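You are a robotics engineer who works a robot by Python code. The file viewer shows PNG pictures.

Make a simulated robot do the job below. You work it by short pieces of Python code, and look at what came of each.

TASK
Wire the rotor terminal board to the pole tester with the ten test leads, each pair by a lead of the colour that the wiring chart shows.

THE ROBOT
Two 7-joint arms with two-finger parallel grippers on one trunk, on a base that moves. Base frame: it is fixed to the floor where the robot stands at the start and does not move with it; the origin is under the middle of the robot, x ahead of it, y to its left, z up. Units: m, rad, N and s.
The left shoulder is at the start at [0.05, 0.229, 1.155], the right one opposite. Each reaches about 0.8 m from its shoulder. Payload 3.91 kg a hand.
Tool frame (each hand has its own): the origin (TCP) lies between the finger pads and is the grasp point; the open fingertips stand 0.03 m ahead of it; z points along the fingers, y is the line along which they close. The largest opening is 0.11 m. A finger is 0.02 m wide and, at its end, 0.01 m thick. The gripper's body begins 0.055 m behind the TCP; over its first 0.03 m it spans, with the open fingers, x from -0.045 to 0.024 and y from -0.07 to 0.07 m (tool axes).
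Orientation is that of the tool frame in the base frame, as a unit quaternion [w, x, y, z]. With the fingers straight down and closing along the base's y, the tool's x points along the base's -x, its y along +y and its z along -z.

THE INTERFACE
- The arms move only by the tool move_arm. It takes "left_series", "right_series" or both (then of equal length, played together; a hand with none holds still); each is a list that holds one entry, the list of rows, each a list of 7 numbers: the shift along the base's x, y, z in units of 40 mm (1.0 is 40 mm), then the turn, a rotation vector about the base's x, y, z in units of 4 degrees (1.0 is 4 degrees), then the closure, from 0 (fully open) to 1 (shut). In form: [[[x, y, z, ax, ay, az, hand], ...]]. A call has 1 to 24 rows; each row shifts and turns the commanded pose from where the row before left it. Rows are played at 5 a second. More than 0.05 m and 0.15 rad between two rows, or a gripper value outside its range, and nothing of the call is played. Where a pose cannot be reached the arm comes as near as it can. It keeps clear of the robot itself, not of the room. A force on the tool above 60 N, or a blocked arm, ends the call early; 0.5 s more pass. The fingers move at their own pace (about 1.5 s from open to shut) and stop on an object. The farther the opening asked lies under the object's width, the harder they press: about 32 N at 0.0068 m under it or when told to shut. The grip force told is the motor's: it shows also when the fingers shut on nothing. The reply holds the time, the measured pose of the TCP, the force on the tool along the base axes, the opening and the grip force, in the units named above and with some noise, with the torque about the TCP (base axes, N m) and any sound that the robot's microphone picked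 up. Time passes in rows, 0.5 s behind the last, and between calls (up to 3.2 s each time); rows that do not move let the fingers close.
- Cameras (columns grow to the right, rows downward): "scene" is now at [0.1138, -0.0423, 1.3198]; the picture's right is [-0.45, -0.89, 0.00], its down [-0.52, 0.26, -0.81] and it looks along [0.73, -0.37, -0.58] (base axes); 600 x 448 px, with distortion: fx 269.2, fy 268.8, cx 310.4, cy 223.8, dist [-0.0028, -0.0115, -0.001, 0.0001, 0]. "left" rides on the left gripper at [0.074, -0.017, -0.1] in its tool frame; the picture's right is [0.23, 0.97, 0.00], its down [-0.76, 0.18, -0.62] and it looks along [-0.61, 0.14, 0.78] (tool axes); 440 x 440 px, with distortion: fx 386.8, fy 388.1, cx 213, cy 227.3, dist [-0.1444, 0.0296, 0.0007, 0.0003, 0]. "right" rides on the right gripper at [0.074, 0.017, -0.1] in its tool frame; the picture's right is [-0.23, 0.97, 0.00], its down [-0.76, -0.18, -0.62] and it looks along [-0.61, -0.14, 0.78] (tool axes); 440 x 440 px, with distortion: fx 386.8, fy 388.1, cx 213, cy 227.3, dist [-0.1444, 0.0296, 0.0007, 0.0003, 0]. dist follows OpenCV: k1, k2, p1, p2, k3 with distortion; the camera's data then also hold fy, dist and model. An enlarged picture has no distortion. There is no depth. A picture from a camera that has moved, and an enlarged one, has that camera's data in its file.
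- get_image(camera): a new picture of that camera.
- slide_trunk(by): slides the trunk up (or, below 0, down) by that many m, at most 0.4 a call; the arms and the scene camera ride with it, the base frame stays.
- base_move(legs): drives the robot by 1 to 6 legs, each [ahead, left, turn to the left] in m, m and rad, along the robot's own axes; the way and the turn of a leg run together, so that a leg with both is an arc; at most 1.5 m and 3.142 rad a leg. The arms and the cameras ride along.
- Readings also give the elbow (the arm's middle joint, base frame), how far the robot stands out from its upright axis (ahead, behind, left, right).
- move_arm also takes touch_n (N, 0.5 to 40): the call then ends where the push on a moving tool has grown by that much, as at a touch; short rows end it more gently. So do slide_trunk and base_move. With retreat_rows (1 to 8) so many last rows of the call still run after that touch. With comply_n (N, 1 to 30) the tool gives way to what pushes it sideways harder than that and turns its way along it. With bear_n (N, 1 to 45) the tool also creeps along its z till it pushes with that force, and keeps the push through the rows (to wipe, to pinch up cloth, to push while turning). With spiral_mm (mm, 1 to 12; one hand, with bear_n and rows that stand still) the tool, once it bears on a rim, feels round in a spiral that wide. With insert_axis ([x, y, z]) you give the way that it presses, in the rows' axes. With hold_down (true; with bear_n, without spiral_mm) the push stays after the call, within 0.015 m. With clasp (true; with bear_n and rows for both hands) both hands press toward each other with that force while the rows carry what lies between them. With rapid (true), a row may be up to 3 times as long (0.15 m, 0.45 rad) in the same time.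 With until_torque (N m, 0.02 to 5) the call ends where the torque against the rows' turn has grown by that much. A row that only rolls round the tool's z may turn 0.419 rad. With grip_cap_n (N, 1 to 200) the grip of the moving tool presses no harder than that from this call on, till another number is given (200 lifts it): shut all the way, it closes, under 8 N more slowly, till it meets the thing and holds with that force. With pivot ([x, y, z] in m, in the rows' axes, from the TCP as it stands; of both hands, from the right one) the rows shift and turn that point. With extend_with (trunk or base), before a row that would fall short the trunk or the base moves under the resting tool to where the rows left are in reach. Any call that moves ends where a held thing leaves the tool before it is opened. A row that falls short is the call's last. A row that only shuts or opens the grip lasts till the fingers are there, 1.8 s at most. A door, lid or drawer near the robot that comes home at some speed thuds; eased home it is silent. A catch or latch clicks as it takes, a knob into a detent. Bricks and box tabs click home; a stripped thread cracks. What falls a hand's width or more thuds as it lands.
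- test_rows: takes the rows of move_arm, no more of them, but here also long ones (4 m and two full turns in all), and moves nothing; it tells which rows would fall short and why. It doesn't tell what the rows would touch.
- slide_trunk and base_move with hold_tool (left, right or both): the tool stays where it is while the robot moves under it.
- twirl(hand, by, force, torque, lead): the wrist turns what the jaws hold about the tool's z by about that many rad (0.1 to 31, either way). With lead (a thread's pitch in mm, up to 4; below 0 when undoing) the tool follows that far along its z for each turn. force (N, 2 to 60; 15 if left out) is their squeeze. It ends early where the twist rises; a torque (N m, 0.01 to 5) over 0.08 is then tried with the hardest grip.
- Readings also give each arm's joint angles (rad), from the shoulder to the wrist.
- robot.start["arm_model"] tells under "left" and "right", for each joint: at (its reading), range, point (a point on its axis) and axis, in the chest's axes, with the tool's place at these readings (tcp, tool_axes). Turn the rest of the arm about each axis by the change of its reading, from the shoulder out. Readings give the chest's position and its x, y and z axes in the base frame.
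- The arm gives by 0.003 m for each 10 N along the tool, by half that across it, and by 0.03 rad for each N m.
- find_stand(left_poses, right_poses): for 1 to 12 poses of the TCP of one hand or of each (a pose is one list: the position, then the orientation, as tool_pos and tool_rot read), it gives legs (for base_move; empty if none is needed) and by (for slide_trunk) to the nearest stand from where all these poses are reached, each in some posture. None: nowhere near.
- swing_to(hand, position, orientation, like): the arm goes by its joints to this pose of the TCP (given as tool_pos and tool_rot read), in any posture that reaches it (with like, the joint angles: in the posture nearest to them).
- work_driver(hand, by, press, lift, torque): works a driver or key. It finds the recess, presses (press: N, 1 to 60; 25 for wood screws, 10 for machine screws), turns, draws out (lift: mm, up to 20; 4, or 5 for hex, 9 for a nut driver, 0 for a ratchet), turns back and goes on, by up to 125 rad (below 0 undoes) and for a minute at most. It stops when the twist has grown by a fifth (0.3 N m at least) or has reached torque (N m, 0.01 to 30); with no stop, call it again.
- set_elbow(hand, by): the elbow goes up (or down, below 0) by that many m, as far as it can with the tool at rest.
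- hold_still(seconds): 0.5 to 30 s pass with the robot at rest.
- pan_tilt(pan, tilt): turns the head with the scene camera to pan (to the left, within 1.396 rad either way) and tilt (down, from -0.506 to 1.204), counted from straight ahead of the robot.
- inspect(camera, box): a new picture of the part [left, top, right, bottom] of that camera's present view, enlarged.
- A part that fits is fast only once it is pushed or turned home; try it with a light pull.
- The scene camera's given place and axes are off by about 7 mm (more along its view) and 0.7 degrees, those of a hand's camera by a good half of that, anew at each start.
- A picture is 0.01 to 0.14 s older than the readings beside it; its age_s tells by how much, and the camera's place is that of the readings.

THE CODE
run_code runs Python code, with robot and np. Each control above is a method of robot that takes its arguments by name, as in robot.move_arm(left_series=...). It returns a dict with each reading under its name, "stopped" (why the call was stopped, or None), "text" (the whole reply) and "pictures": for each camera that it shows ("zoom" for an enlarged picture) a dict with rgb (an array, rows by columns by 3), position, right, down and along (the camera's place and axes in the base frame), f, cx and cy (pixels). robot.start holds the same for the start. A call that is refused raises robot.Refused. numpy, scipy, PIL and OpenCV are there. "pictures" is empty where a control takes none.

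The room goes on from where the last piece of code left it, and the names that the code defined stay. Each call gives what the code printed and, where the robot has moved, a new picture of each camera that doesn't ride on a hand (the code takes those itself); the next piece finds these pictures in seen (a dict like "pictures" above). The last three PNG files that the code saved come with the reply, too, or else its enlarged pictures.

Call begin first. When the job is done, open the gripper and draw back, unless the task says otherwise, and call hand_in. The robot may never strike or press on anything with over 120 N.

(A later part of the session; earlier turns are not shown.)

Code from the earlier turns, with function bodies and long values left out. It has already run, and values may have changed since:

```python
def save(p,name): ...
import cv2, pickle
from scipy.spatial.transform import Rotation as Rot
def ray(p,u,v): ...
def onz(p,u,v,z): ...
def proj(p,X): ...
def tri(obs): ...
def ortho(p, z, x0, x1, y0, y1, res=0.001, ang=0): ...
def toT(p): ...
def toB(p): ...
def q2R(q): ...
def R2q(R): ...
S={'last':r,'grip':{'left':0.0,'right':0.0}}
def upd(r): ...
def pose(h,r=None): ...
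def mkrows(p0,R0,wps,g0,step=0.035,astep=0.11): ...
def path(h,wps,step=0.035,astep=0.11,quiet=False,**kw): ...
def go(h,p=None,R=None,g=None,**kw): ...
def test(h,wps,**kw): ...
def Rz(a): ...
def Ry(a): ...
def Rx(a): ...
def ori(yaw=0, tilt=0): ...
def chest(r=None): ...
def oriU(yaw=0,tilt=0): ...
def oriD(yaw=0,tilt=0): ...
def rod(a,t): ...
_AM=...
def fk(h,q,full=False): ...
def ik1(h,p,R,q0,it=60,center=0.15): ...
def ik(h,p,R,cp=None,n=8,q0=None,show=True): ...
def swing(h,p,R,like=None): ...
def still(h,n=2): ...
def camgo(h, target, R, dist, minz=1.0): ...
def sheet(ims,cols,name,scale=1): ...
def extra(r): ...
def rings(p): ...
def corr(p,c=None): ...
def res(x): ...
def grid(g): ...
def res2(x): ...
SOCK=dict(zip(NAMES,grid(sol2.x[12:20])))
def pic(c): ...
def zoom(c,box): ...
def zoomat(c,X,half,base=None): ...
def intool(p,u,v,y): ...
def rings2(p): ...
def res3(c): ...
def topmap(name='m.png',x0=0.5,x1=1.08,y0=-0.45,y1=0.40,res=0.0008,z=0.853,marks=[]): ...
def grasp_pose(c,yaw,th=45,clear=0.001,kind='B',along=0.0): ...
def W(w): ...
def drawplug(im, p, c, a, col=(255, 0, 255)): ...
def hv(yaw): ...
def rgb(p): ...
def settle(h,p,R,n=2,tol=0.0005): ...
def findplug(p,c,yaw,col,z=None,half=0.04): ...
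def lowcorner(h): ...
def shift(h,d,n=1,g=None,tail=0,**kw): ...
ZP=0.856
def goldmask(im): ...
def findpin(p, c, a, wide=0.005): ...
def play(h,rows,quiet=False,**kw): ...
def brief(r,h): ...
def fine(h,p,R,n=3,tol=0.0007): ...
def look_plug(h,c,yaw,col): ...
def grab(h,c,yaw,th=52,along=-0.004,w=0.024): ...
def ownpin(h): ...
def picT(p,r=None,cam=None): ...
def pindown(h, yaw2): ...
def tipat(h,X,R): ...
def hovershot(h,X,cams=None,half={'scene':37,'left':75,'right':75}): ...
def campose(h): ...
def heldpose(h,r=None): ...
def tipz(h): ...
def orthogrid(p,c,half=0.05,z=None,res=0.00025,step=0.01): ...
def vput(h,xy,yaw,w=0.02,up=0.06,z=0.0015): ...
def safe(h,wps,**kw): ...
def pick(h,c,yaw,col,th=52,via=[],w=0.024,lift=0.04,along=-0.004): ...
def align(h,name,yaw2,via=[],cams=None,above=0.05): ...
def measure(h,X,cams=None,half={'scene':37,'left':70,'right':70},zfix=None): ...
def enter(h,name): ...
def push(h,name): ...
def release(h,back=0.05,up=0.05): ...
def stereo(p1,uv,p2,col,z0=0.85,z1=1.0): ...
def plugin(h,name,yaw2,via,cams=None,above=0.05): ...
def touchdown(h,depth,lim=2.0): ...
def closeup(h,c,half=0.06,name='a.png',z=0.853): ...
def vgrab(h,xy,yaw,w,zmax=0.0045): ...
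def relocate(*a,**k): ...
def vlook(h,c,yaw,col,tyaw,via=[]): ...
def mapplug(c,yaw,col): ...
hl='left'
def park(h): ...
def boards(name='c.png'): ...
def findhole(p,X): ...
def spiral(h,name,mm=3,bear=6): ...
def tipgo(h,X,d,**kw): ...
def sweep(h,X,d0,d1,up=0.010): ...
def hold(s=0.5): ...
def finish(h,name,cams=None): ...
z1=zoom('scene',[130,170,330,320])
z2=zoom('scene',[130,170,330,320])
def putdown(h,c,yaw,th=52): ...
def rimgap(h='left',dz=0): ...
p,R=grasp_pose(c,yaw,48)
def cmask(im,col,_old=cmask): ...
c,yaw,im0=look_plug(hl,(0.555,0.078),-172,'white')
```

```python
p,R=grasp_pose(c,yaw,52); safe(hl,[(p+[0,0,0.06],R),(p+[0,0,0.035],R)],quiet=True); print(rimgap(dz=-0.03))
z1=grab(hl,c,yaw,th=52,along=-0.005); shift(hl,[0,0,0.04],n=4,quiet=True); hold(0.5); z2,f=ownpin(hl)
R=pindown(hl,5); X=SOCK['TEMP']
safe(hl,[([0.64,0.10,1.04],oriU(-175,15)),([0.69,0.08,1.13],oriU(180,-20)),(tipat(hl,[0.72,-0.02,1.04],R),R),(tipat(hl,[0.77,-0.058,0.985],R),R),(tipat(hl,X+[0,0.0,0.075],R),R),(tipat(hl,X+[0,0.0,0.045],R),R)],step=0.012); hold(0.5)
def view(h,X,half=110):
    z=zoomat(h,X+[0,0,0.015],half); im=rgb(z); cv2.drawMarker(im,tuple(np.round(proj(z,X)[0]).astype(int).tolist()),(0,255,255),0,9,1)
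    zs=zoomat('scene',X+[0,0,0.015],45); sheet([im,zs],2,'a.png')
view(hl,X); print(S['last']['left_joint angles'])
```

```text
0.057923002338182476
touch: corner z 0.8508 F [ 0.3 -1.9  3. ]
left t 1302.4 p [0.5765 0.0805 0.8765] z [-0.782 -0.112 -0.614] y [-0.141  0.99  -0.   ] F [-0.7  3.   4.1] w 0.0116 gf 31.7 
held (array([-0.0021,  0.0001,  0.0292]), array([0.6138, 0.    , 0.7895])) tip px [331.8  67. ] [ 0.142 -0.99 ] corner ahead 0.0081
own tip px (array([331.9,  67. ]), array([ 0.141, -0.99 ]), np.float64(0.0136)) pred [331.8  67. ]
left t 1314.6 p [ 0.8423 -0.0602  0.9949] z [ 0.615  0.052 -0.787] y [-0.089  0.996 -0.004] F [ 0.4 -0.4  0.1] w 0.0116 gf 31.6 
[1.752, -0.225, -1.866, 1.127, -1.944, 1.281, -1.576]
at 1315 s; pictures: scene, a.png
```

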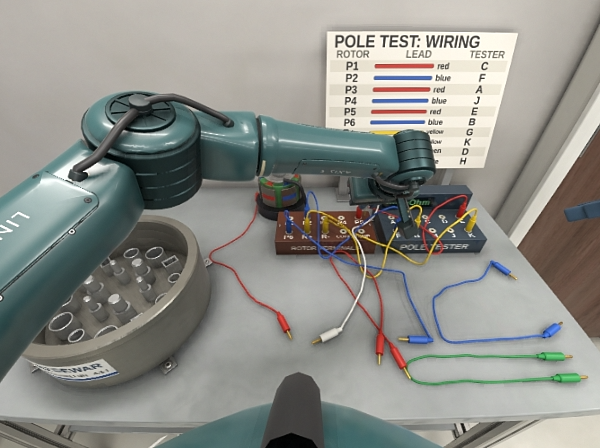

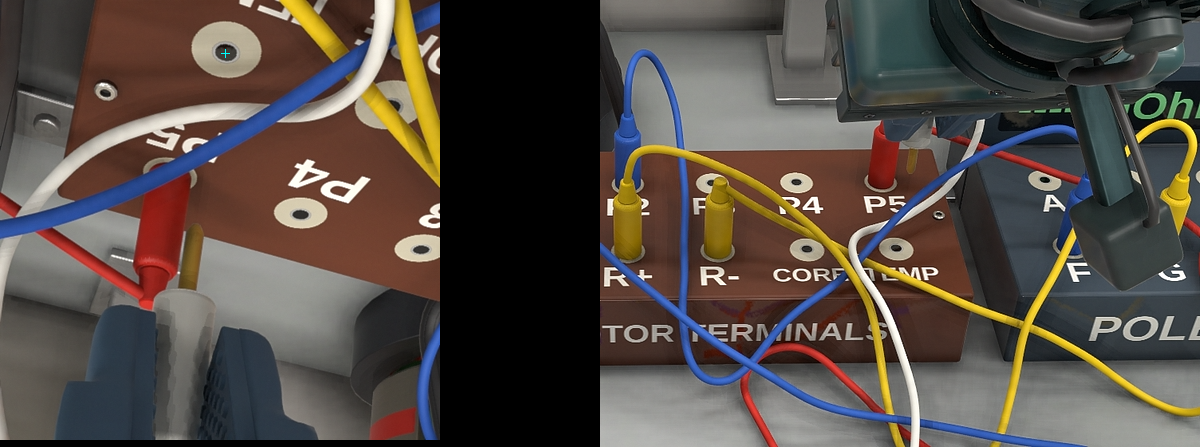

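```python
safe(hl,[(tipat(hl,X+[0,0.0,0.011],R),R)],step=0.006); hold(0.6); view(hl,X,90)
```

```text
left t 1317.1 p [ 0.8409 -0.0611  0.9622] z [ 0.613  0.058 -0.788] y [-0.089  0.996  0.004] F [-0.3  0.1 -0.2] w 0.0116 gf 31.9
at 1318 s; pictures: scene, a.png
```

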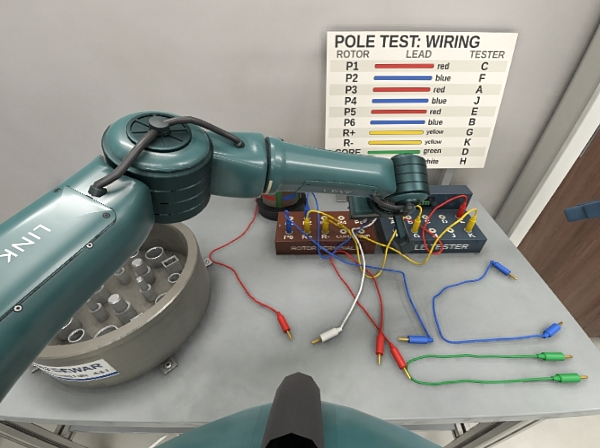

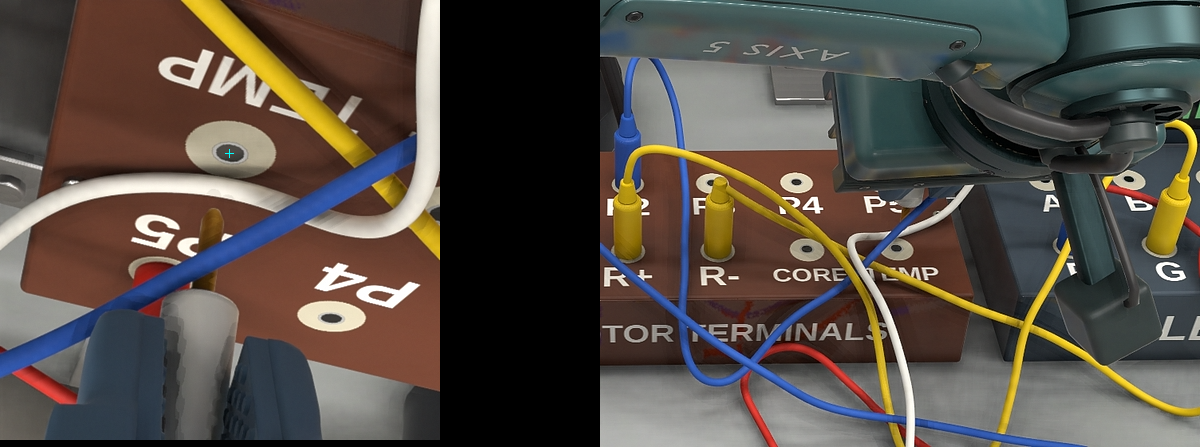

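```python
def sweep(h,X,d0,d1,up=0.008,pre=0.012):
    t=tipz(h)-X; tipgo(h,X,[d0[0],d0[1],max(pre,t[2])]); hold(0.5); tipgo(h,X,[d0[0],d0[1],-0.002],touch_n=3); r=hold(0.6); print('down',((tipz(h)-X)*1000).round(1),toT(r[h+'_force']).round(1))
    shift(h,[0,0,0.0008],quiet=True)
    shift(h,[d1[0]-d0[0],d1[1]-d0[1],0],n=8,touch_n=5,quiet=True); r=hold(0.5); print('swept',((tipz(h)-X)*1000).round(1),toT(r[h+'_force']).round(1))
    shift(h,[0,0,0.002],quiet=True); tipgo(h,X,[0,0,0.003]); shift(h,[0,0,up-0.003],n=2,quiet=True); hold(0.6)
sweep(hl,X,(-0.012,-0.006),(0.02,-0.006))
view(hl,X,90)
```

```text
down [-13.2  -5.9  -1.4] [ 0.5 -0.6  1.5]
swept [18.5 -5.9 -1.5] [-0.3  0.8  2.6]
at 1328 s; pictures: scene, a.png
```

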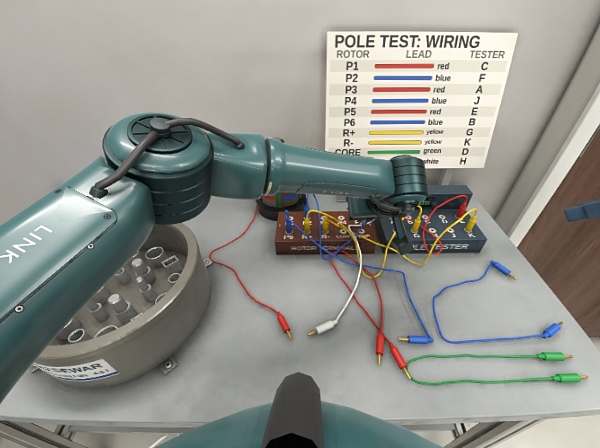

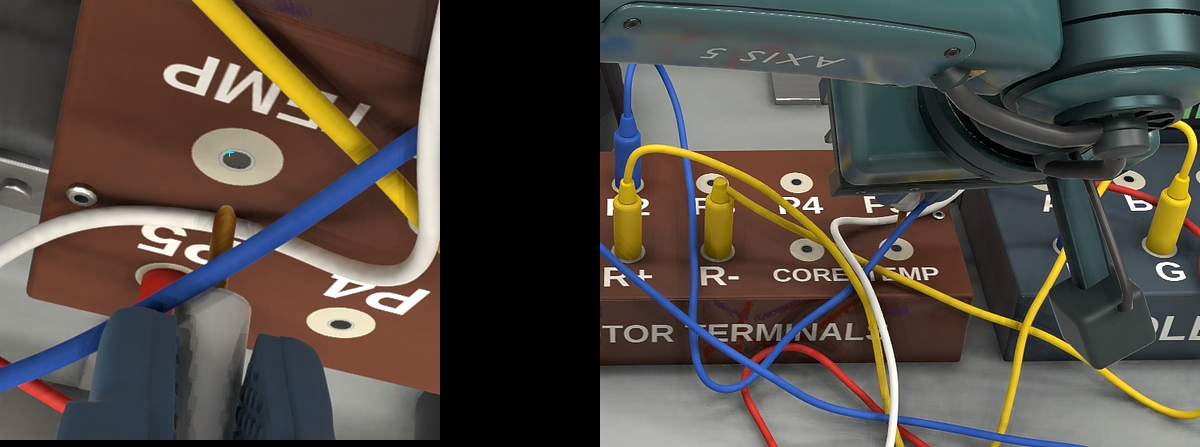

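```python
def near(h,X,col,n=14):
    z=zoomat(h,X+[0,0,0.012],90); zs=zoomat('scene',X+[0,0,0.012],37); m=cmask(zs['rgb'],col); u0,v0=proj(zs,X+[0,0,0.008])[0]
    from scipy.ndimage import distance_transform_edt as edt, maximum_filter as mf
    d=edt(m); v,u=np.nonzero((d>1.5)&(d>=mf(d,3)-0.2)); k=np.hypot(u-u0,v-v0)<45; u,v=u[k],v[k]; out=[]
    for i in np.linspace(0,len(u)-1,n).astype(int) if len(u) else []:
        for P in stereo(zs,(u[i],v[i]),z,col,0.894,0.945): out.append(((P-X)*1000).round(0))
    return np.array(out)
print(near(hl,X,'blue'))
```

```text
[[ -8.  -7.  32.]
 [-10.  -5.  31.]
 [-10.  -4.  30.]
 [-11.  -3.  30.]
 [-12.  -2.  29.]
 [-12.  -1.  28.]
 [-13.   1.  26.]
 [-15.   4.  25.]
 [-17.   6.  23.]
 [-19.   8.  21.]
 [-20.   9.  20.]
 [-22.  12.  18.]
 [-23.  14.  16.]
 [-25.  15.  15.]]
at 1328 s; pictures: 1978_zoom.png, 1980_zoom.png
```

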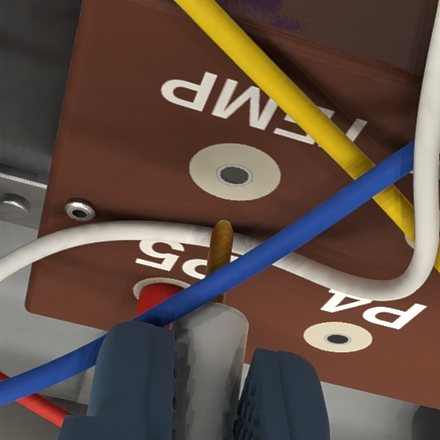

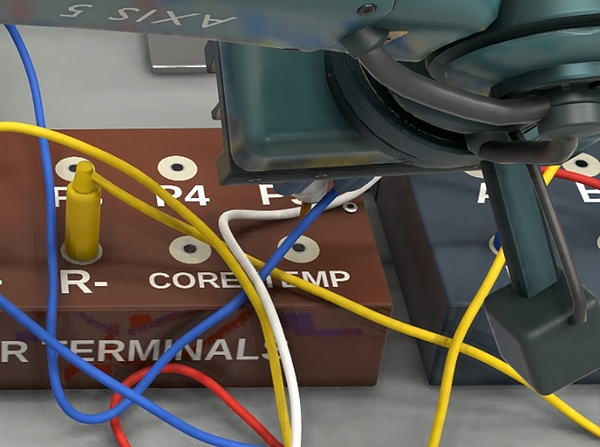

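```python
ok=finish(hl,'TEMP')
if ok:
    release(hl,back=0.04,up=0.07); safe(hl,[([0.76,0.08,1.10],oriU(-150,-10)),([0.74,0.30,1.15],oriU(-20,40))],quiet=True)
    o=topmap(x0=0.53,x1=1.0,y0=-0.42,y1=0.3)
```

```text
left hole err [1.3 1.3] tip err [ 0.5 -0.4] angle 5.1
   scene unused
  tip - socket mm: model [1.5 1.1 9.5] seen [-0.5 -0.4  9.3]
 enter: tip mm [ 0.2  0.4 -6.3] F [-0.1  2.1  3.8] 
 push [ -0.2   0.9 -13. ] [-1.6  2.8  4.7]
 push [ -0.4   0.  -13.6] [-0.2  1.8  7.4]
 push [ -0.4   0.7 -14.1] [-2.5  1.6 10.9]
 push [ -0.3   0.9 -18.7] [-2.4  1.7 10.1] heard: snap
SEATED
F before opening [ 3.8 -0.3  4.1]
at 1347 s; pictures: scene, a.png, m.png
```

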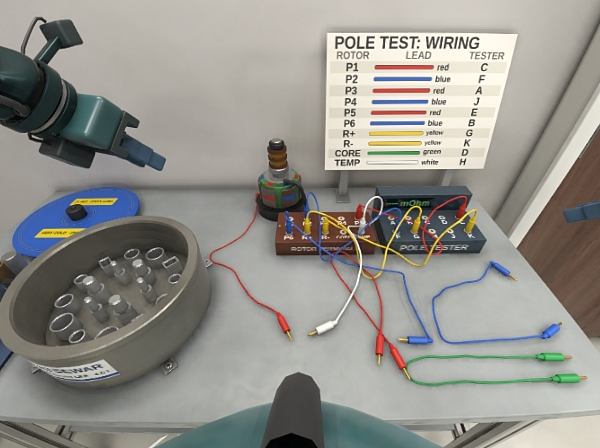

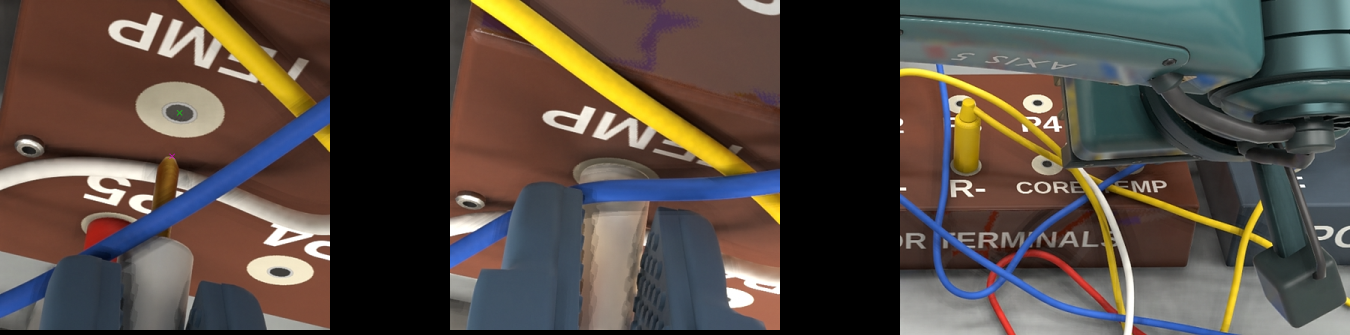

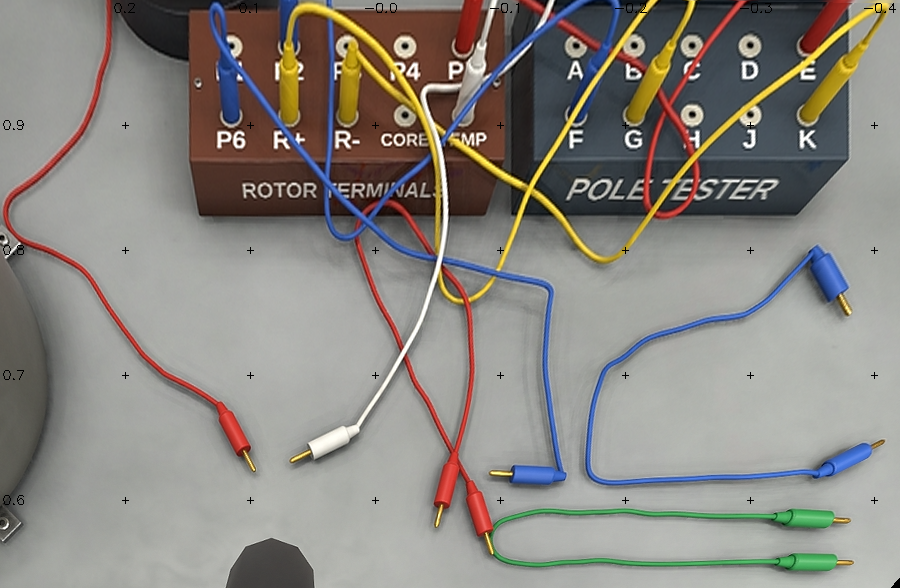

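```python
safe(hl,[([0.88,0.25,1.06],oriU(0,25),W(0.06))],quiet=True); hold(0.5)
pb,zA=closeup(hl,[0.90,0.24],half=0.06)
```

```text
at 1349 s; pictures: scene, a.png
```

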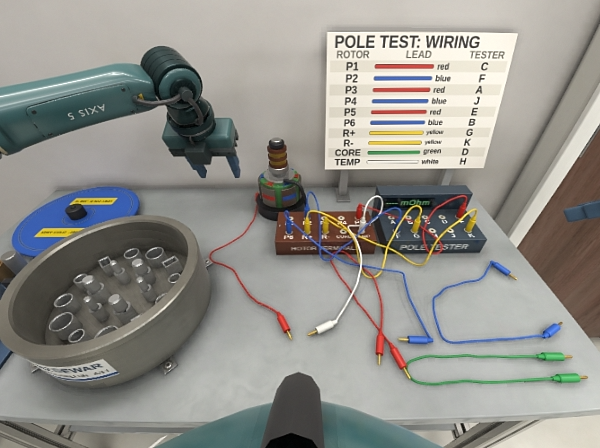

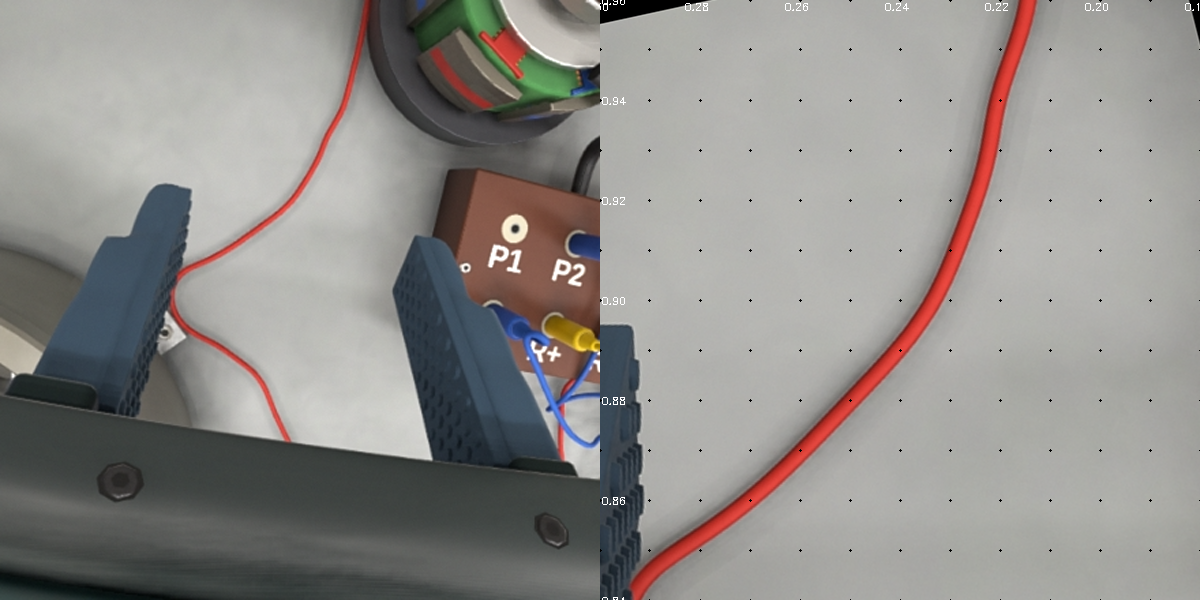

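```python
relocate(hl,(0.90,0.233),-8,0.024,(0.59,0.17),0,lift=0.05,mid=[([0.80,0.20,0.95],oriU(0,0)),([0.70,0.175,0.95],oriU(0,0)),([0.63,0.17,0.93],oriU(0,0))],wopen=0.016)
safe(hl,[([0.62,0.2,1.06],oriU(0,15)),([0.70,0.36,1.16],oriU(0,40))],quiet=True)
r=upd(robot.base_move(legs=[[-0.03,-0.06,0]])); print(chest()[0])
o=topmap(x0=0.52,x1=1.0,y0=-0.42,y1=0.32)
```

```text
touch: corner z 0.8495 F [ 1.  -0.1  2.1]
left t 1359.6 p [0.8995 0.2328 0.8795] z [ 0.002  0.    -1.   ] y [-0.142 -0.99  -0.001] F [-0.2  0.5  3.4] w 0.0021 gf 31.8 
left t 1371.7 p [0.5899 0.1686 0.9434] z [ 0.004  0.003 -1.   ] y [-0.003 -1.    -0.003] F [-0.4 -0.5  0. ] w 0.0162 gf 0.2 
[0.2532 0.0088 1.161 ]
at 1376 s; pictures: scene, m.png
```

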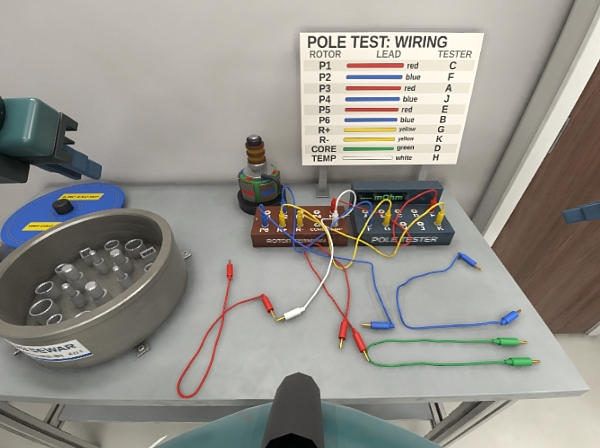

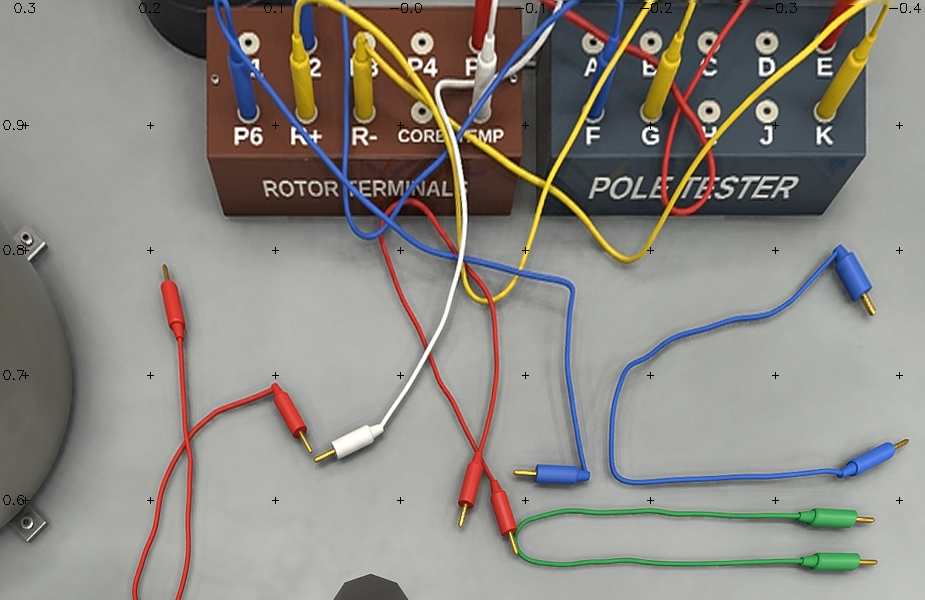

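```python
h='right'
ims=pick(h,(0.646,0.037),115,'white',th=52,along=-0.005,via=[([0.68,-0.15,1.06],oriU(60,40))]); print(S['last']['right_joint angles'])
R=pindown(h,10); X=SOCK['H']
safe(h,[([0.66,-0.02,1.0],oriU(130,15)),([0.68,-0.12,1.03],oriU(165,-20)),(tipat(h,[0.74,-0.2,0.97],R),R),(tipat(h,[0.82,-0.222,0.965],R),R),(tipat(h,X+[0,0,0.06],R),R),(tipat(h,X+[0,0,0.014],R),R)],step=0.012); hold(0.6)
view(h,X,90)
```

```text
plug [0.6452 0.0382] yaw 116.2 len 0.0352 wid 0.0130
 by tip [0.6454 0.0379] diff mm [ 0.8 -1.4]
touch: corner z 0.8499 F [-0.2  0.   2.5]
right t 1391.2 p [0.6533 0.0198 0.8761] z [-0.352  0.711 -0.609] y [0.896 0.445 0.001] F [-0.1  0.2  3.3] w 0.0114 gf 31.8 
held (array([-0.004 ,  0.0003,  0.0279]), array([0.6096, 0.    , 0.7927])) tip px [122.7  71. ] [-0.138 -0.99 ] corner ahead 0.0102
right t 1392.5 p [0.6529 0.0202 0.9145] z [-0.351  0.711 -0.609] y [ 0.897  0.442 -0.   ] F [-0.9  0.5  0.1] w 0.0118 gf 31.8 
own tip px (array([124.,  71.]), array([-0.129, -0.992]), np.float64(0.0133)) pred [122.7  71. ]
[1.185, 0.548, -1.449, 1.621, -1.056, 1.063, -1.232]
right t 1401.8 p [ 0.8415 -0.2268  0.9646] z [ 0.605  0.1   -0.79 ] y [-0.169  0.986 -0.004] F [-0.2 -1.   0.2] w 0.0118 gf 32.2
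at 1402 s; pictures: scene, a.png
```

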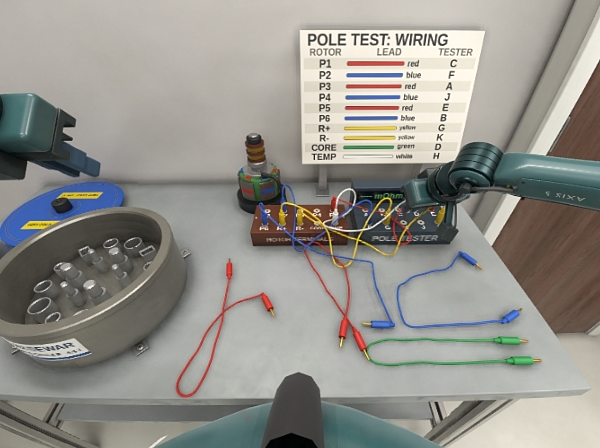

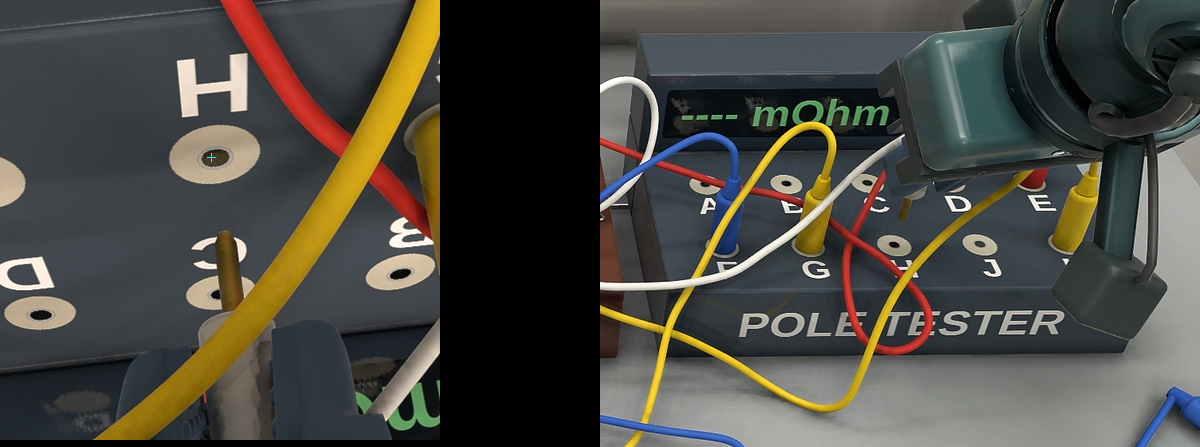

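```python
tipgo(h,X,[0,0,0.008]); hold(0.6)
ok=finish(h,'H')
def overhead(h,name='c.png'):
    ims=[]
    for y in (-0.22,0.0):
        safe(h,[([0.83,y,1.07],oriU(12,45),0.0)],quiet=True); hold(0.5); ims.append(zoom(h,[60,30,380,330]))
    sheet(ims[::-1],2,name,1.4)
if ok:
    release(h,back=0.04,up=0.08); safe(h,[([0.74,-0.24,1.09],oriU(110,0)),([0.76,-0.22,1.09],oriU(20,35))],quiet=True); overhead(h)
```

```text
right hole err [0.6 1.1] tip err [ 0.2 -0.3] angle -0.1
   scene hole err [ 0.2 -0.3] tip err [-0.5  1. ] angle 2.0
  tip - socket mm: model [ 0.9 -0.5  8. ] seen [-0.  -0.6  7.1]
 enter: tip mm [ 1.8 -0.3 -1.3] F [-2.4  0.2  2.7] 
   >> the right tool went since the first touch: [-0.0016, 0.0021, -0.012] | stopped in row 3 (right hand): it sank and bears again, or is held from two sides; the commanded pose is now the measured one
right t 1410.6 p [ 0.8419 -0.2267  0.9362] z [ 0.612  0.104 -0.784] y [-0.169  0.986 -0.002] F [0.9 1.  1. ] w 0.0118 gf 32.1 STOP
 spiral: tip mm [ -0.5   0.  -12.6] F [ 0.9 -0.5 -0.6]
 push [ -0.1   0.7 -13.2] [-3.5 -0.7  9.3]
 push [  0.4   0.6 -17.4] [-4.2 -1.2  7.6] heard: snap
 push [ -0.    0.5 -17.3] [-4.1 -1.2 11.1]
SEATED
F before opening [ 1.7 -0.2  5.5]
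at 1432 s; pictures: scene, a.png, c.png
```

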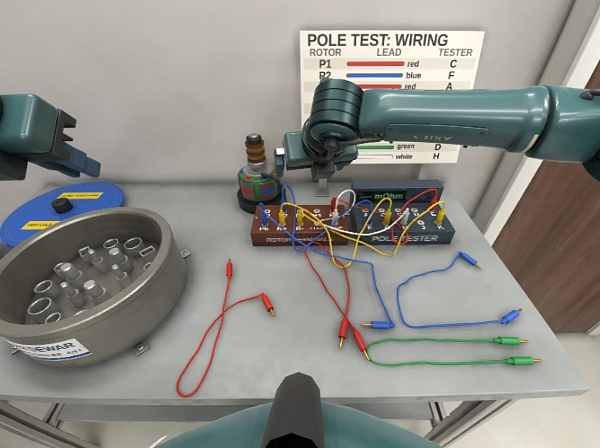

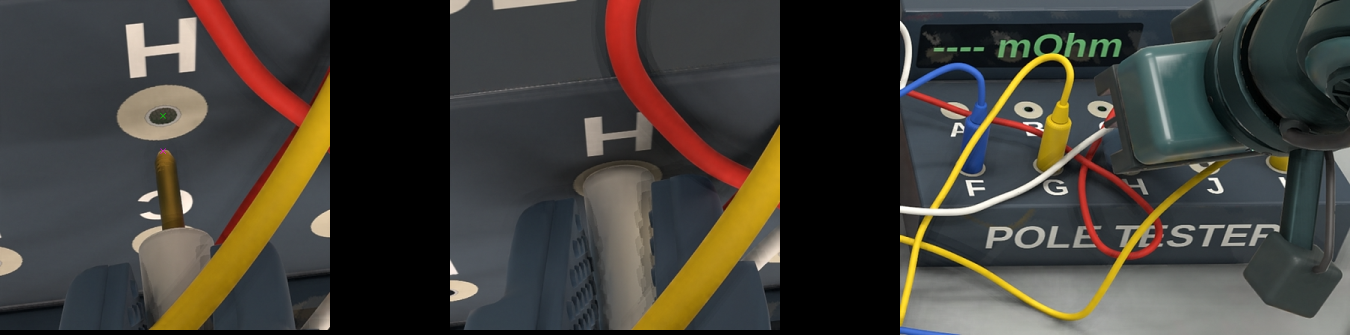

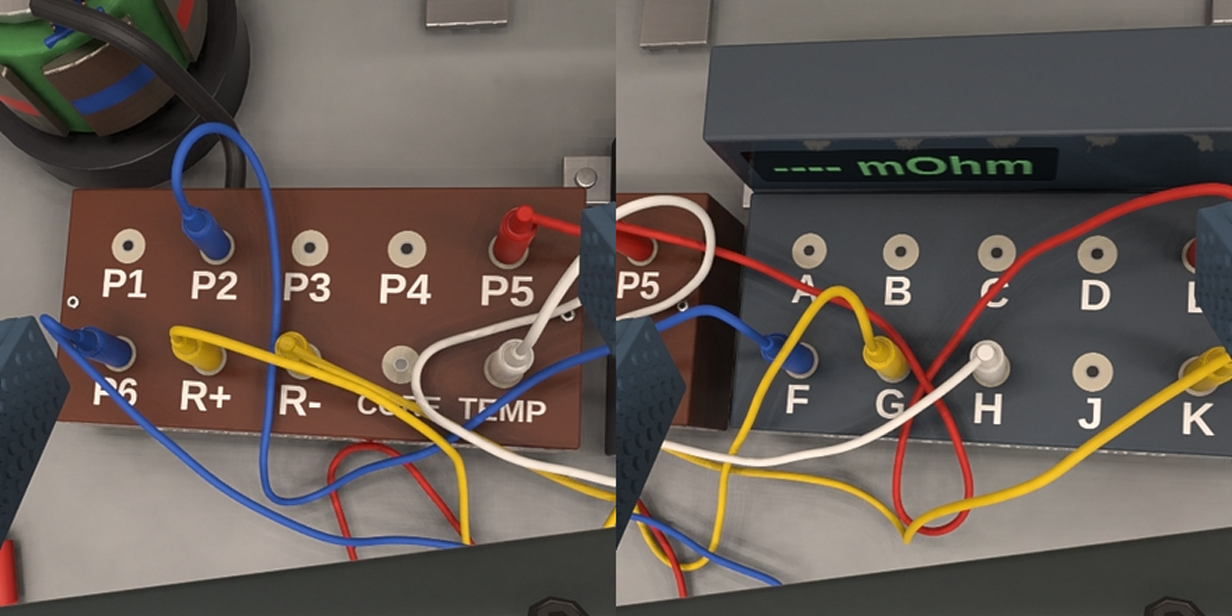

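```python
def release(h,back=0.04,up=0.07,w=0.019):
    P,Rr=pose(h); shift(h,-Rr[:,2]*0.003+[0,0,0.001],n=2,quiet=True); r=hold(0.5); print('F before opening',toT(r[h+'_force']).round(1))
    shift(h,[0,0,0],g=W(w),tail=2,quiet=True)
    P,Rr=pose(h); r=path(h,[(P-Rr[:,2]*back,Rr),(P-Rr[:,2]*back+[0,0,up],Rr)],step=0.008,quiet=True,touch_n=5)
    if r['stopped']: brief(r,h); raise RuntimeError('caught on the way out')
safe(h,[([0.72,-0.3,1.08],oriU(-30,40))],quiet=True)
c,yaw=mapplug((0.633,-0.377),-60,'blue')
ims=pick(h,c,yaw,'blue',th=52,along=-0.005); print(S['last']['right_joint angles']); sheet(ims,2,'b.png',0.6)
X=SOCK['J']
for yw in (10,15,20,25):
    R=pindown(h,yw); print(yw,test(h,[([0.66,-0.34,0.98],oriU(-85,10)),(tipat(h,[0.74,-0.28,0.96],pindown(h,50)),pindown(h,50)),(tipat(h,X+[0,0,0.05],R),R),(tipat(h,X-[0,0,0.018],R),R)])['text'][:120])
```

```text
plug [ 0.6309 -0.3732] yaw -62.8 len 0.0442 wid 0.0133
plug [ 0.6304 -0.3716] yaw -63.2 len 0.0379 wid 0.0128
 by tip [ 0.6307 -0.3724] diff mm [-0.3  0.3]
touch: corner z 0.8502 F [-0.4 -0.3  2.4]
right t 1449.1 p [ 0.6224 -0.3516  0.8772] z [ 0.353 -0.709 -0.61 ] y [-0.895 -0.445 -0.   ] F [-0.8  0.3  3.3] w 0.0113 gf 32.0 
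held (array([-0.0022,  0.0004,  0.0313]), array([0.6108, 0.    , 0.7918])) tip px [121.4  54. ] [-0.131 -0.991] corner ahead 0.0064
right t 1450.5 p [ 0.6204 -0.352   0.9155] z [ 0.353 -0.707 -0.613] y [-0.895 -0.446  0.   ] F [-0.8 -0.6  0.4] w 0.0112 gf 31.6 
own tip px (array([121.6,  54. ]), array([-0.131, -0.991]), np.float64(0.0134)) pred [121.4  54. ]
[1.539, 1.063, -2.047, 2.318, -2.527, 1.929, 2.424]
10 right hand would fall short: row 8, 9, 10, 11 (row 8: joint 7 at its end (1 is at the shoulder); short by 0.008 m and 0.
15 right hand would fall short: row 9, 10, 11 (row 9: joint 3, 7 at its end (1 is at the shoulder); short by 0.028 m and 0.
20 right hand would fall short: row 9, 10 (row 9: joint 3, 7 at its end (1 is at the shoulder); short by 0.055 m and 0.262 
25 right hand would fall short: row 9, 10 (row 9: joint 3, 7 at its end (1 is at the shoulder); short by 0.034 m and 0.122
at 1451 s; pictures: scene, b.png
```

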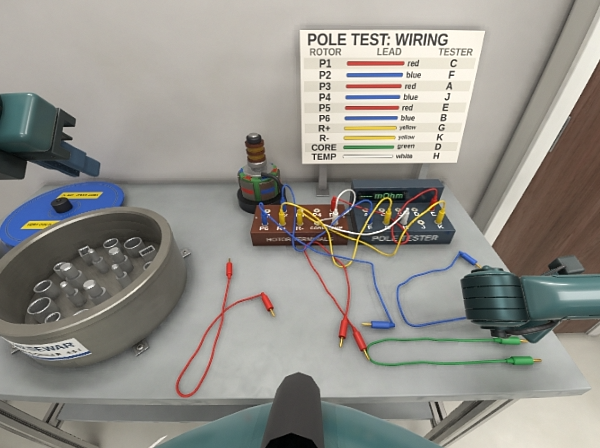

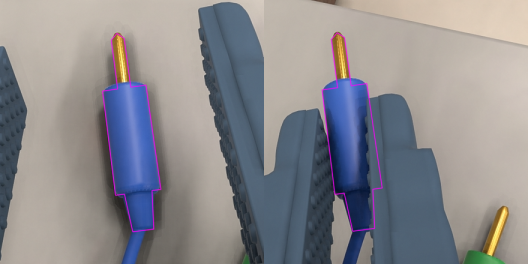

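```python
def flip(h):
    q=np.array(S['last'][h+'_joint angles']); P,Rr=pose(h); q2=q.copy(); q2[5]=-q[5]
    q2[4]=q[4]-np.pi*np.sign(q[4]); q2[6]=q[6]-np.pi*np.sign(q[6])
    c_,cR=chest(); dev=max(np.linalg.norm(fk(h,q+(q2-q)*t)[0]-fk(h,q)[0]) for t in np.linspace(0,1,11)); print('flip',q,'->',q2,'tool strays %.3f'%dev)
    return q2,dev
R=pindown(h,48)
safe(h,[([0.65,-0.33,0.98],oriU(-85,10)),(tipat(h,[0.72,-0.26,0.94],R),R)],step=0.015)
q2,dev=flip(h)
```

```text
right t 1455.7 p [ 0.7055 -0.2765  0.9969] z [ 0.408  0.459 -0.79 ] y [-0.744  0.668  0.005] F [-0.6 -0.2 -0.6] w 0.0112 gf 32.1 
flip [ 1.487  1.396 -1.522  2.023 -1.424  0.906  2.862] -> [ 1.487   1.396  -1.522   2.023   1.7176 -0.906  -0.2796] tool strays 0.166
at 1456 s; pictures: scene
```

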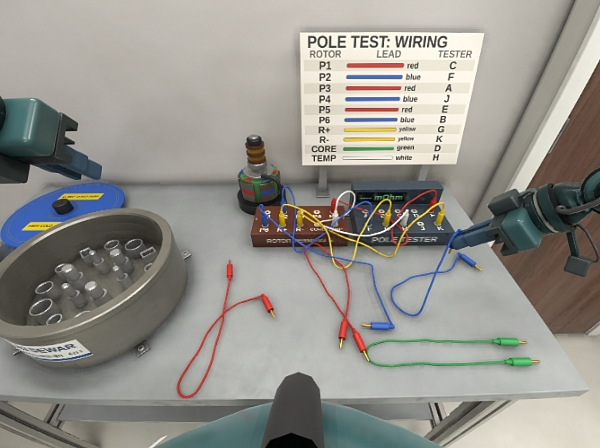

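```python
def straighten(h,n=4):
    for i in range(n):
        q=S['last'][h+'_joint angles']
        if abs(q[5])<0.28: break
        c_,cR=chest(); _,_,pts,axs=fk(h,q,True); ax=cR@axs[5]; P,Rr=pose(h)
        R2=Rot.from_rotvec(-ax*np.sign(q[5])*min(0.35,(abs(q[5])-0.15)*0.65)).as_matrix()@Rr
        safe(h,[(P,R2)],quiet=True)
    print(S['last'][h+'_joint angles'])
straighten(h); q2,dev=flip(h)
if dev<0.08:
    P,Rr=pose(h); swing(h,P,Rr,like=q2); z2,f=ownpin(h)
```

```text
[1.293, 1.573, -1.609, 2.155, -1.377, 0.157, 2.649]
flip [ 1.293  1.573 -1.609  2.155 -1.377  0.157  2.649] -> [ 1.293   1.573  -1.609   2.155   1.7646 -0.157  -0.4926] tool strays 0.030
Traceback (most recent call last):
  File "code144", line 12, in <module>
    P,Rr=pose(h); swing(h,P,Rr,like=q2); z2,f=ownpin(h)
                  ~~~~~^^^^^^^^^^^^^^^^
  File "code13", line 4, in swing
    r=upd(robot.swing_to(hand=h,position=[float(x) for x in toB(p)],orientation=R2q(RT@R),**kw)); extra(r); brief(r,h); print(r[h+'_joint angles']); return r
          ~~~~~~~~~~~~~~^^^^^^^^^^^^^^^^^^^^^^^^^^^^^^^^^^^^^^^^^^^^^^^^^^^^^^^^^^^^^^^^^^^^^^^
Refused: it found no way there; nothing moved
at 1458 s; pictures: scene
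```

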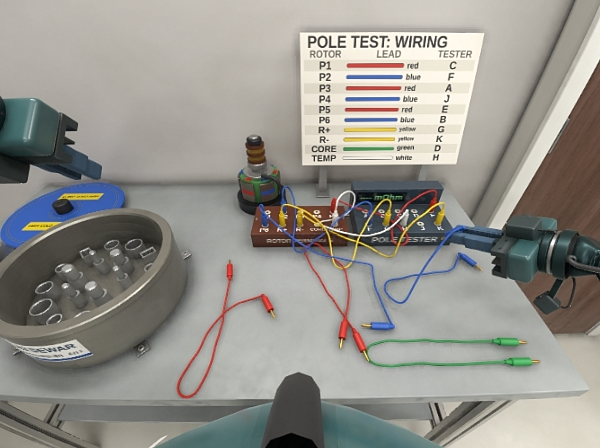

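```python
topmap()
```

```text
at 1459 s; pictures: m.png
```

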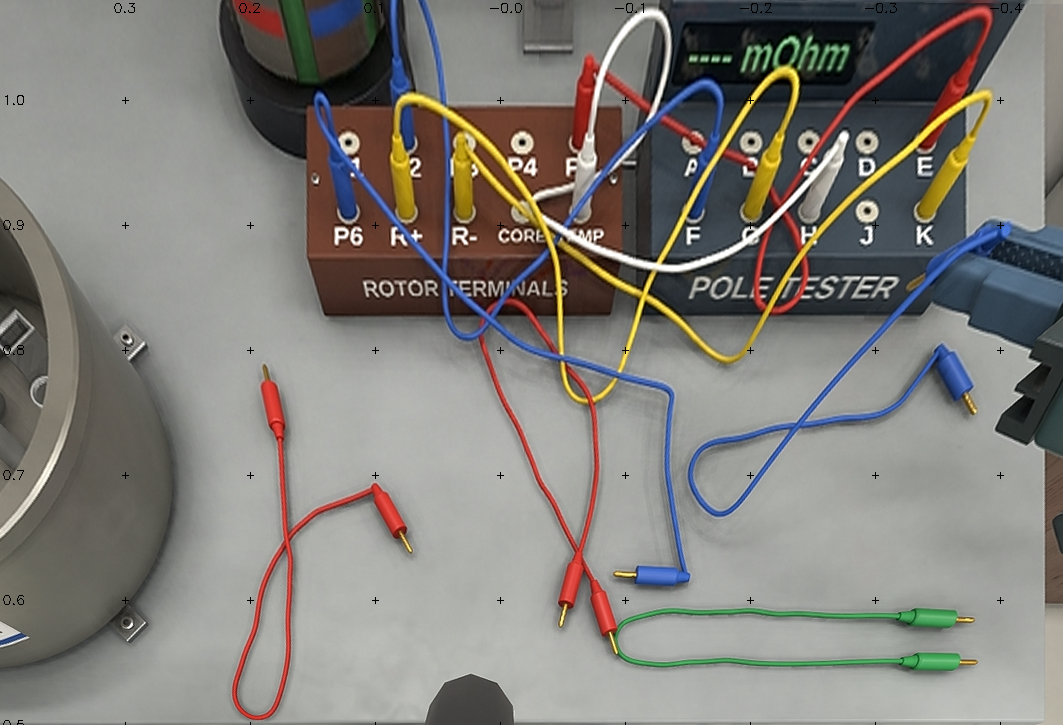

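```python
print(_AM['right'][5])
P,Rr=pose(h); print(P,Rr.round(2)); print(S['last']['right_joint angles'])
for y2 in (0,10,20,28,35):
    R=pindown(h,y2); print(y2); ik(h,tipat(h,SOCK['J']+[0,0,0.0],R),R)
```

```text
[[-1.1519  2.9671]
 [-0.4014  2.5656]
 [-2.5656  2.5656]
 [ 0.0349  2.5133]
 [-2.8623  2.8623]
 [-2.0071  2.0071]
 [-3.002   3.002 ]]
[ 0.7045 -0.2768  0.9963] [[-0.25 -0.64  0.72]
 [-0.32  0.76  0.56]
 [-0.91 -0.09 -0.4 ]]
[1.293, 1.573, -1.609, 2.155, -1.377, 0.157, 2.649]
0
   right [ 1.09  0.89 -1.1   1.71  0.84 -1.21  0.78] margin 0.80 elbow [ 0.49 -0.45  1.07] 
   right [ 1.52  0.94 -1.69  1.71 -2.16  0.99 -2.17] margin 0.70 elbow [ 0.5  -0.46  1.15] 
   right [ 0.86  0.77 -0.75  1.71  0.71 -1.35  0.63] margin 0.66 elbow [ 0.48 -0.43  1.02] 
   right [ 0.68  0.56 -0.41  1.71  0.52 -1.5   0.42] margin 0.51 elbow [ 0.48 -0.38  0.96] 
10
   right [ 0.98  0.89 -0.93  1.69  0.92 -1.17  0.5 ] margin 0.83 elbow [ 0.48 -0.45  1.05] 
   right [ 0.68  0.62 -0.4   1.69  0.68 -1.43  0.24] margin 0.58 elbow [ 0.48 -0.39  0.97] 
   right [ 1.53  0.98 -1.7   1.69 -2.03  0.87 -2.43] margin 0.57 elbow [ 0.49 -0.47  1.15] 
   right [-1.02  2.42  0.56  1.69  1.31 -0.42  0.99] margin 0.13 elbow [ 0.51 -0.42  1.27] 
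20
   right [ 0.86  0.85 -0.73  1.64  1.01 -1.19  0.18] margin 0.81 elbow [ 0.47 -0.44  1.03] 
   right [ 0.69  0.64 -0.38  1.64  0.82 -1.39  0.03] margin 0.62 elbow [ 0.47 -0.4   0.98] 
   right [ 1.54  1.01 -1.7   1.64 -1.84  0.79 -2.74] margin 0.26 elbow [ 0.48 -0.47  1.15] 
   right [-1.03  2.39  0.55  1.64  1.65 -0.34  0.48] margin 0.13 elbow [ 0.51 -0.43  1.27] 
28
   right [ 0.87  0.86 -0.73  1.58  1.14 -1.17 -0.02] margin 0.84 elbow [ 0.47 -0.45  1.04] 
   right [ 0.69  0.64 -0.34  1.58  0.92 -1.4  -0.16] margin 0.61 elbow [ 0.48 -0.4   0.98] 
   right [ 0.65  0.47 -0.14  1.58 -2.38  1.53  2.86] margin 0.14 elbow [ 0.48 -0.36  0.95] cur
   right [-1.07  2.34  0.61  1.58  1.97 -0.36 -0.  ] margin 0.08 elbow [ 0.5  -0.44  1.25] 
35
   right [ 0.9   0.87 -0.74  1.52  1.26 -1.16 -0.2 ] margin 0.84 elbow [ 0.47 -0.45  1.04] 
   right [ 0.7   0.61 -0.29  1.52  0.98 -1.44 -0.34] margin 0.57 elbow [ 0.48 -0.39  0.98] 
   right [ 1.89 -0.34  2.23  1.52  1.92  1.2   1.22] margin 0.06 elbow [ 0.59 -0.13  1.24] 
   right [-1.12  2.3   0.68  1.52  2.18 -0.43 -0.35] margin 0.03 elbow [ 0.5  -0.44  1.24]
at 1459 s; pictures: none, as the robot has not moved
```

```python
q=np.array(S['last']['right_joint angles']); c_,cR=chest()
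def fkT(h,q):
    c_,cR=chest(); o=fk(h,q); return c_+cR@o[0], cR@o[1]
print(fkT(h,q)[0],pose(h)[0])
for sg in (1,-1):
    print('sign',sg)
    for t in np.linspace(0,1,6):
        qq=q.copy(); qq[5]=sg*0.45; qq[4]=q[4]+t*2.3; qq[6]=q[6]-t*2.3
        p,R=fkT(h,qq); print(qq.round(2),p.round(3),R[:,2].round(2))
```

```text
[ 0.7047 -0.2762  0.9977] [ 0.7045 -0.2768  0.9963]
sign 1
[ 1.29  1.57 -1.61  2.15 -1.38  0.45  2.65] [ 0.67  -0.277  0.954] [ 0.54  0.56 -0.63]
[ 1.29  1.57 -1.61  2.15 -0.92  0.45  2.19] [ 0.657 -0.248  0.975] [ 0.47  0.71 -0.52]
[ 1.29  1.57 -1.61  2.15 -0.46  0.45  1.73] [ 0.654 -0.228  1.007] [ 0.46  0.82 -0.35]
[ 1.29  1.57 -1.61  2.15  0.    0.45  1.27] [ 0.661 -0.221  1.043] [ 0.49  0.86 -0.16]
[ 1.29  1.57 -1.61  2.15  0.46  0.45  0.81] [ 0.677 -0.228  1.077] [0.58 0.82 0.02]
[ 1.29  1.57 -1.61  2.15  0.92  0.45  0.35] [ 0.698 -0.248  1.1  ] [0.69 0.71 0.14]
sign -1
[ 1.29  1.57 -1.61  2.15 -1.38 -0.45  2.65] [ 0.737 -0.304  1.103] [0.89 0.42 0.16]
[ 1.29  1.57 -1.61  2.15 -0.92 -0.45  2.19] [ 0.75  -0.332  1.082] [0.96 0.27 0.05]
[ 1.29  1.57 -1.61  2.15 -0.46 -0.45  1.73] [ 0.753 -0.352  1.051] [ 0.98  0.16 -0.12]
[ 1.29  1.57 -1.61  2.15  0.   -0.45  1.27] [ 0.746 -0.359  1.014] [ 0.94  0.13 -0.31]
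[ 1.29  1.57 -1.61  2.15  0.46 -0.45  0.81] [ 0.73  -0.352  0.981] [ 0.86  0.16 -0.48]
[ 1.29  1.57 -1.61  2.15  0.92 -0.45  0.35] [ 0.709 -0.332  0.958] [ 0.75  0.27 -0.61]
at 1459 s; pictures: none, as the robot has not moved
```

```python
q0_=q.copy(); P0=pose(h)[0].copy()
def conepose(t,q6=-0.36,k=0.3):
    qq=q0_.copy(); qq[5]=q6; qq[4]=q0_[4]+t; qq[6]=q0_[6]-t
    p,R=fkT(h,qq); return P0+(p-P0)*k+[0,0,0.005],R
r=safe(h,[conepose(0,-0.1),conepose(0)],quiet=True,astep=0.08); print(r['right_joint angles'],pose(h)[0])
if r['right_joint angles'][5]<-0.2:
    for t in (0.4,0.8,1.2,1.6,2.0):
        r=safe(h,[conepose(t-0.2),conepose(t)],quiet=True,astep=0.06); print(t,r['right_joint angles'],pose(h)[0],r['stopped'])
```

```text
[1.162, 1.532, -1.696, 2.166, -1.454, -0.548, 2.597] [ 0.7155 -0.2818  1.0314]
0.4 [1.162, 1.538, -1.689, 2.225, -1.096, -0.56, 2.248] [ 0.7161 -0.2896  1.023 ] None
0.8 [1.19, 1.536, -1.67, 2.276, -0.707, -0.564, 1.881] [ 0.719  -0.2917  1.0158] None
1.2 [1.232, 1.552, -1.639, 2.307, -0.295, -0.548, 1.515] [ 0.7168 -0.2988  1.0124] None
1.6 [1.274, 1.55, -1.611, 2.313, 0.119, -0.534, 1.148] [ 0.7145 -0.2956  1.0036] None
2.0 [1.311, 1.553, -1.588, 2.285, 0.518, -0.503, 0.789] [ 0.7101 -0.2934  0.9956] None
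at 1467 s; pictures: scene
```

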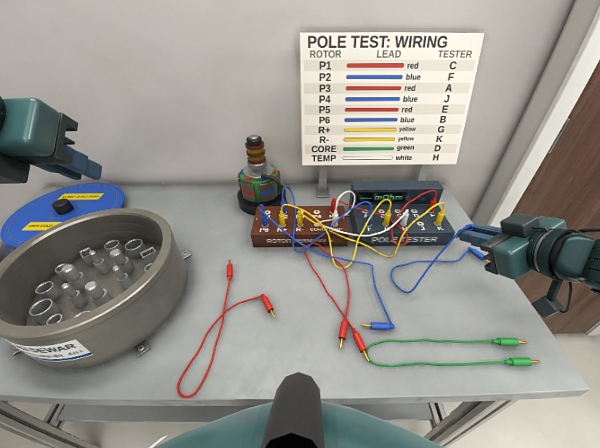

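```python
X=SOCK['J']; R=pindown(h,8)
safe(h,[(tipat(h,X+[-0.08,-0.02,0.08],R),R),(tipat(h,X+[0,0,0.06],R),R)],quiet=True,step=0.02); hold(0.5); print(S['last']['right_joint angles'])
z1,f=ownpin(h)
safe(h,[(tipat(h,X+[0,0,0.014],R),R)],quiet=True,step=0.012); hold(0.6); view(h,X)
```

```text
[1.532, 0.984, -1.518, 1.712, 1.155, -1.056, 0.682]
own tip px (array([369.3,  19.4]), array([ 0.958, -0.287]), np.float64(0.0677)) pred [121.4  54. ]
at 1473 s; pictures: scene, a.png
```

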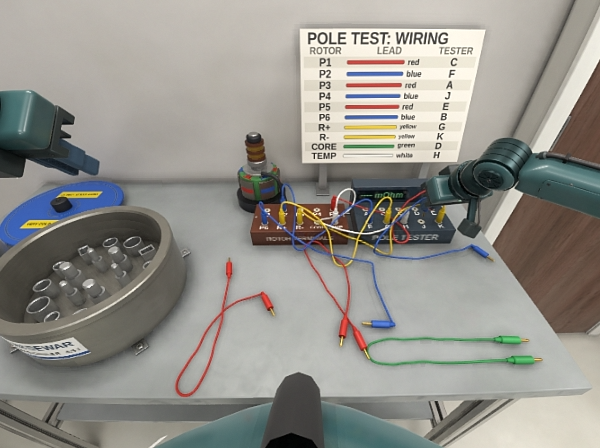

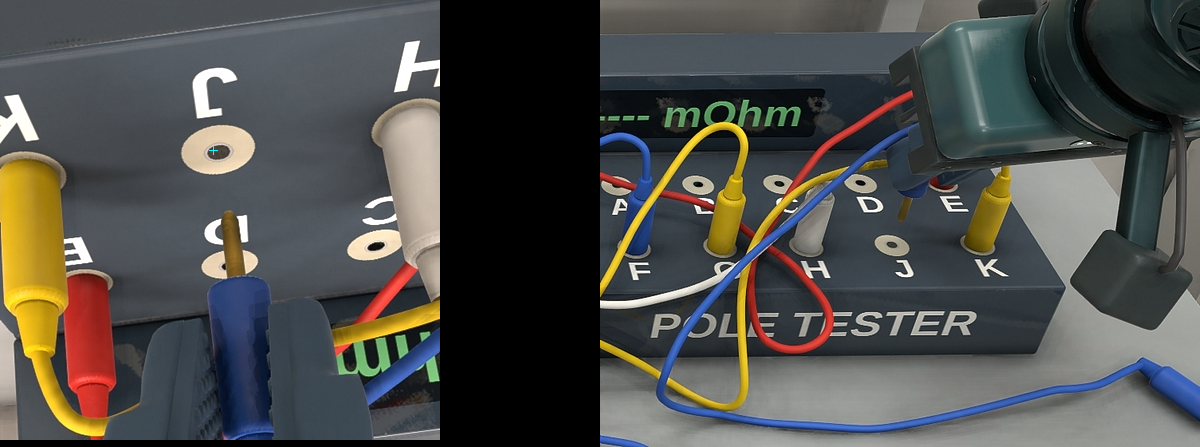

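```python
tipgo(h,X,[0,0,0.008]); hold(0.6); ok=finish(h,'J')
```

```text
right hole err [0.9 1. ] tip err [ 0.2 -0.2] angle 0.0
   scene hole err [-0.  -0.3] tip err [1.1 1.5] angle 0.6
  tip - socket mm: model [0.1 0.6 8.1] seen [-2.   0.1  7.9]
   right hole err [1.6 0.8] tip err [ 0.2 -0.2] angle 0.3
   scene hole err [ 0.1 -0.3] tip err [2.6 1.3] angle -1.2
  tip - socket mm: model [2.3 1.3 7.5] seen [-0.1 -0.1  7.6]
 enter: tip mm [ 2.1  1.7 -6.2] F [1.1 1.2 1.9] 
 push [  3.6   1.2 -11.1] [-1.  -0.2  4.5]
 push [  2.    0.8 -11.9] [-0.4  0.2  5.7]
 push [  1.3   2.1 -13.3] [-1.4  1.   8.2]
 push [  2.6   1.9 -13.7] [-1.6  0.1 10.1]
 push [  1.    0.8 -19. ] [-2.3  0.8 10.6] heard: snap
SEATED
at 1485 s; pictures: scene, a.png
```

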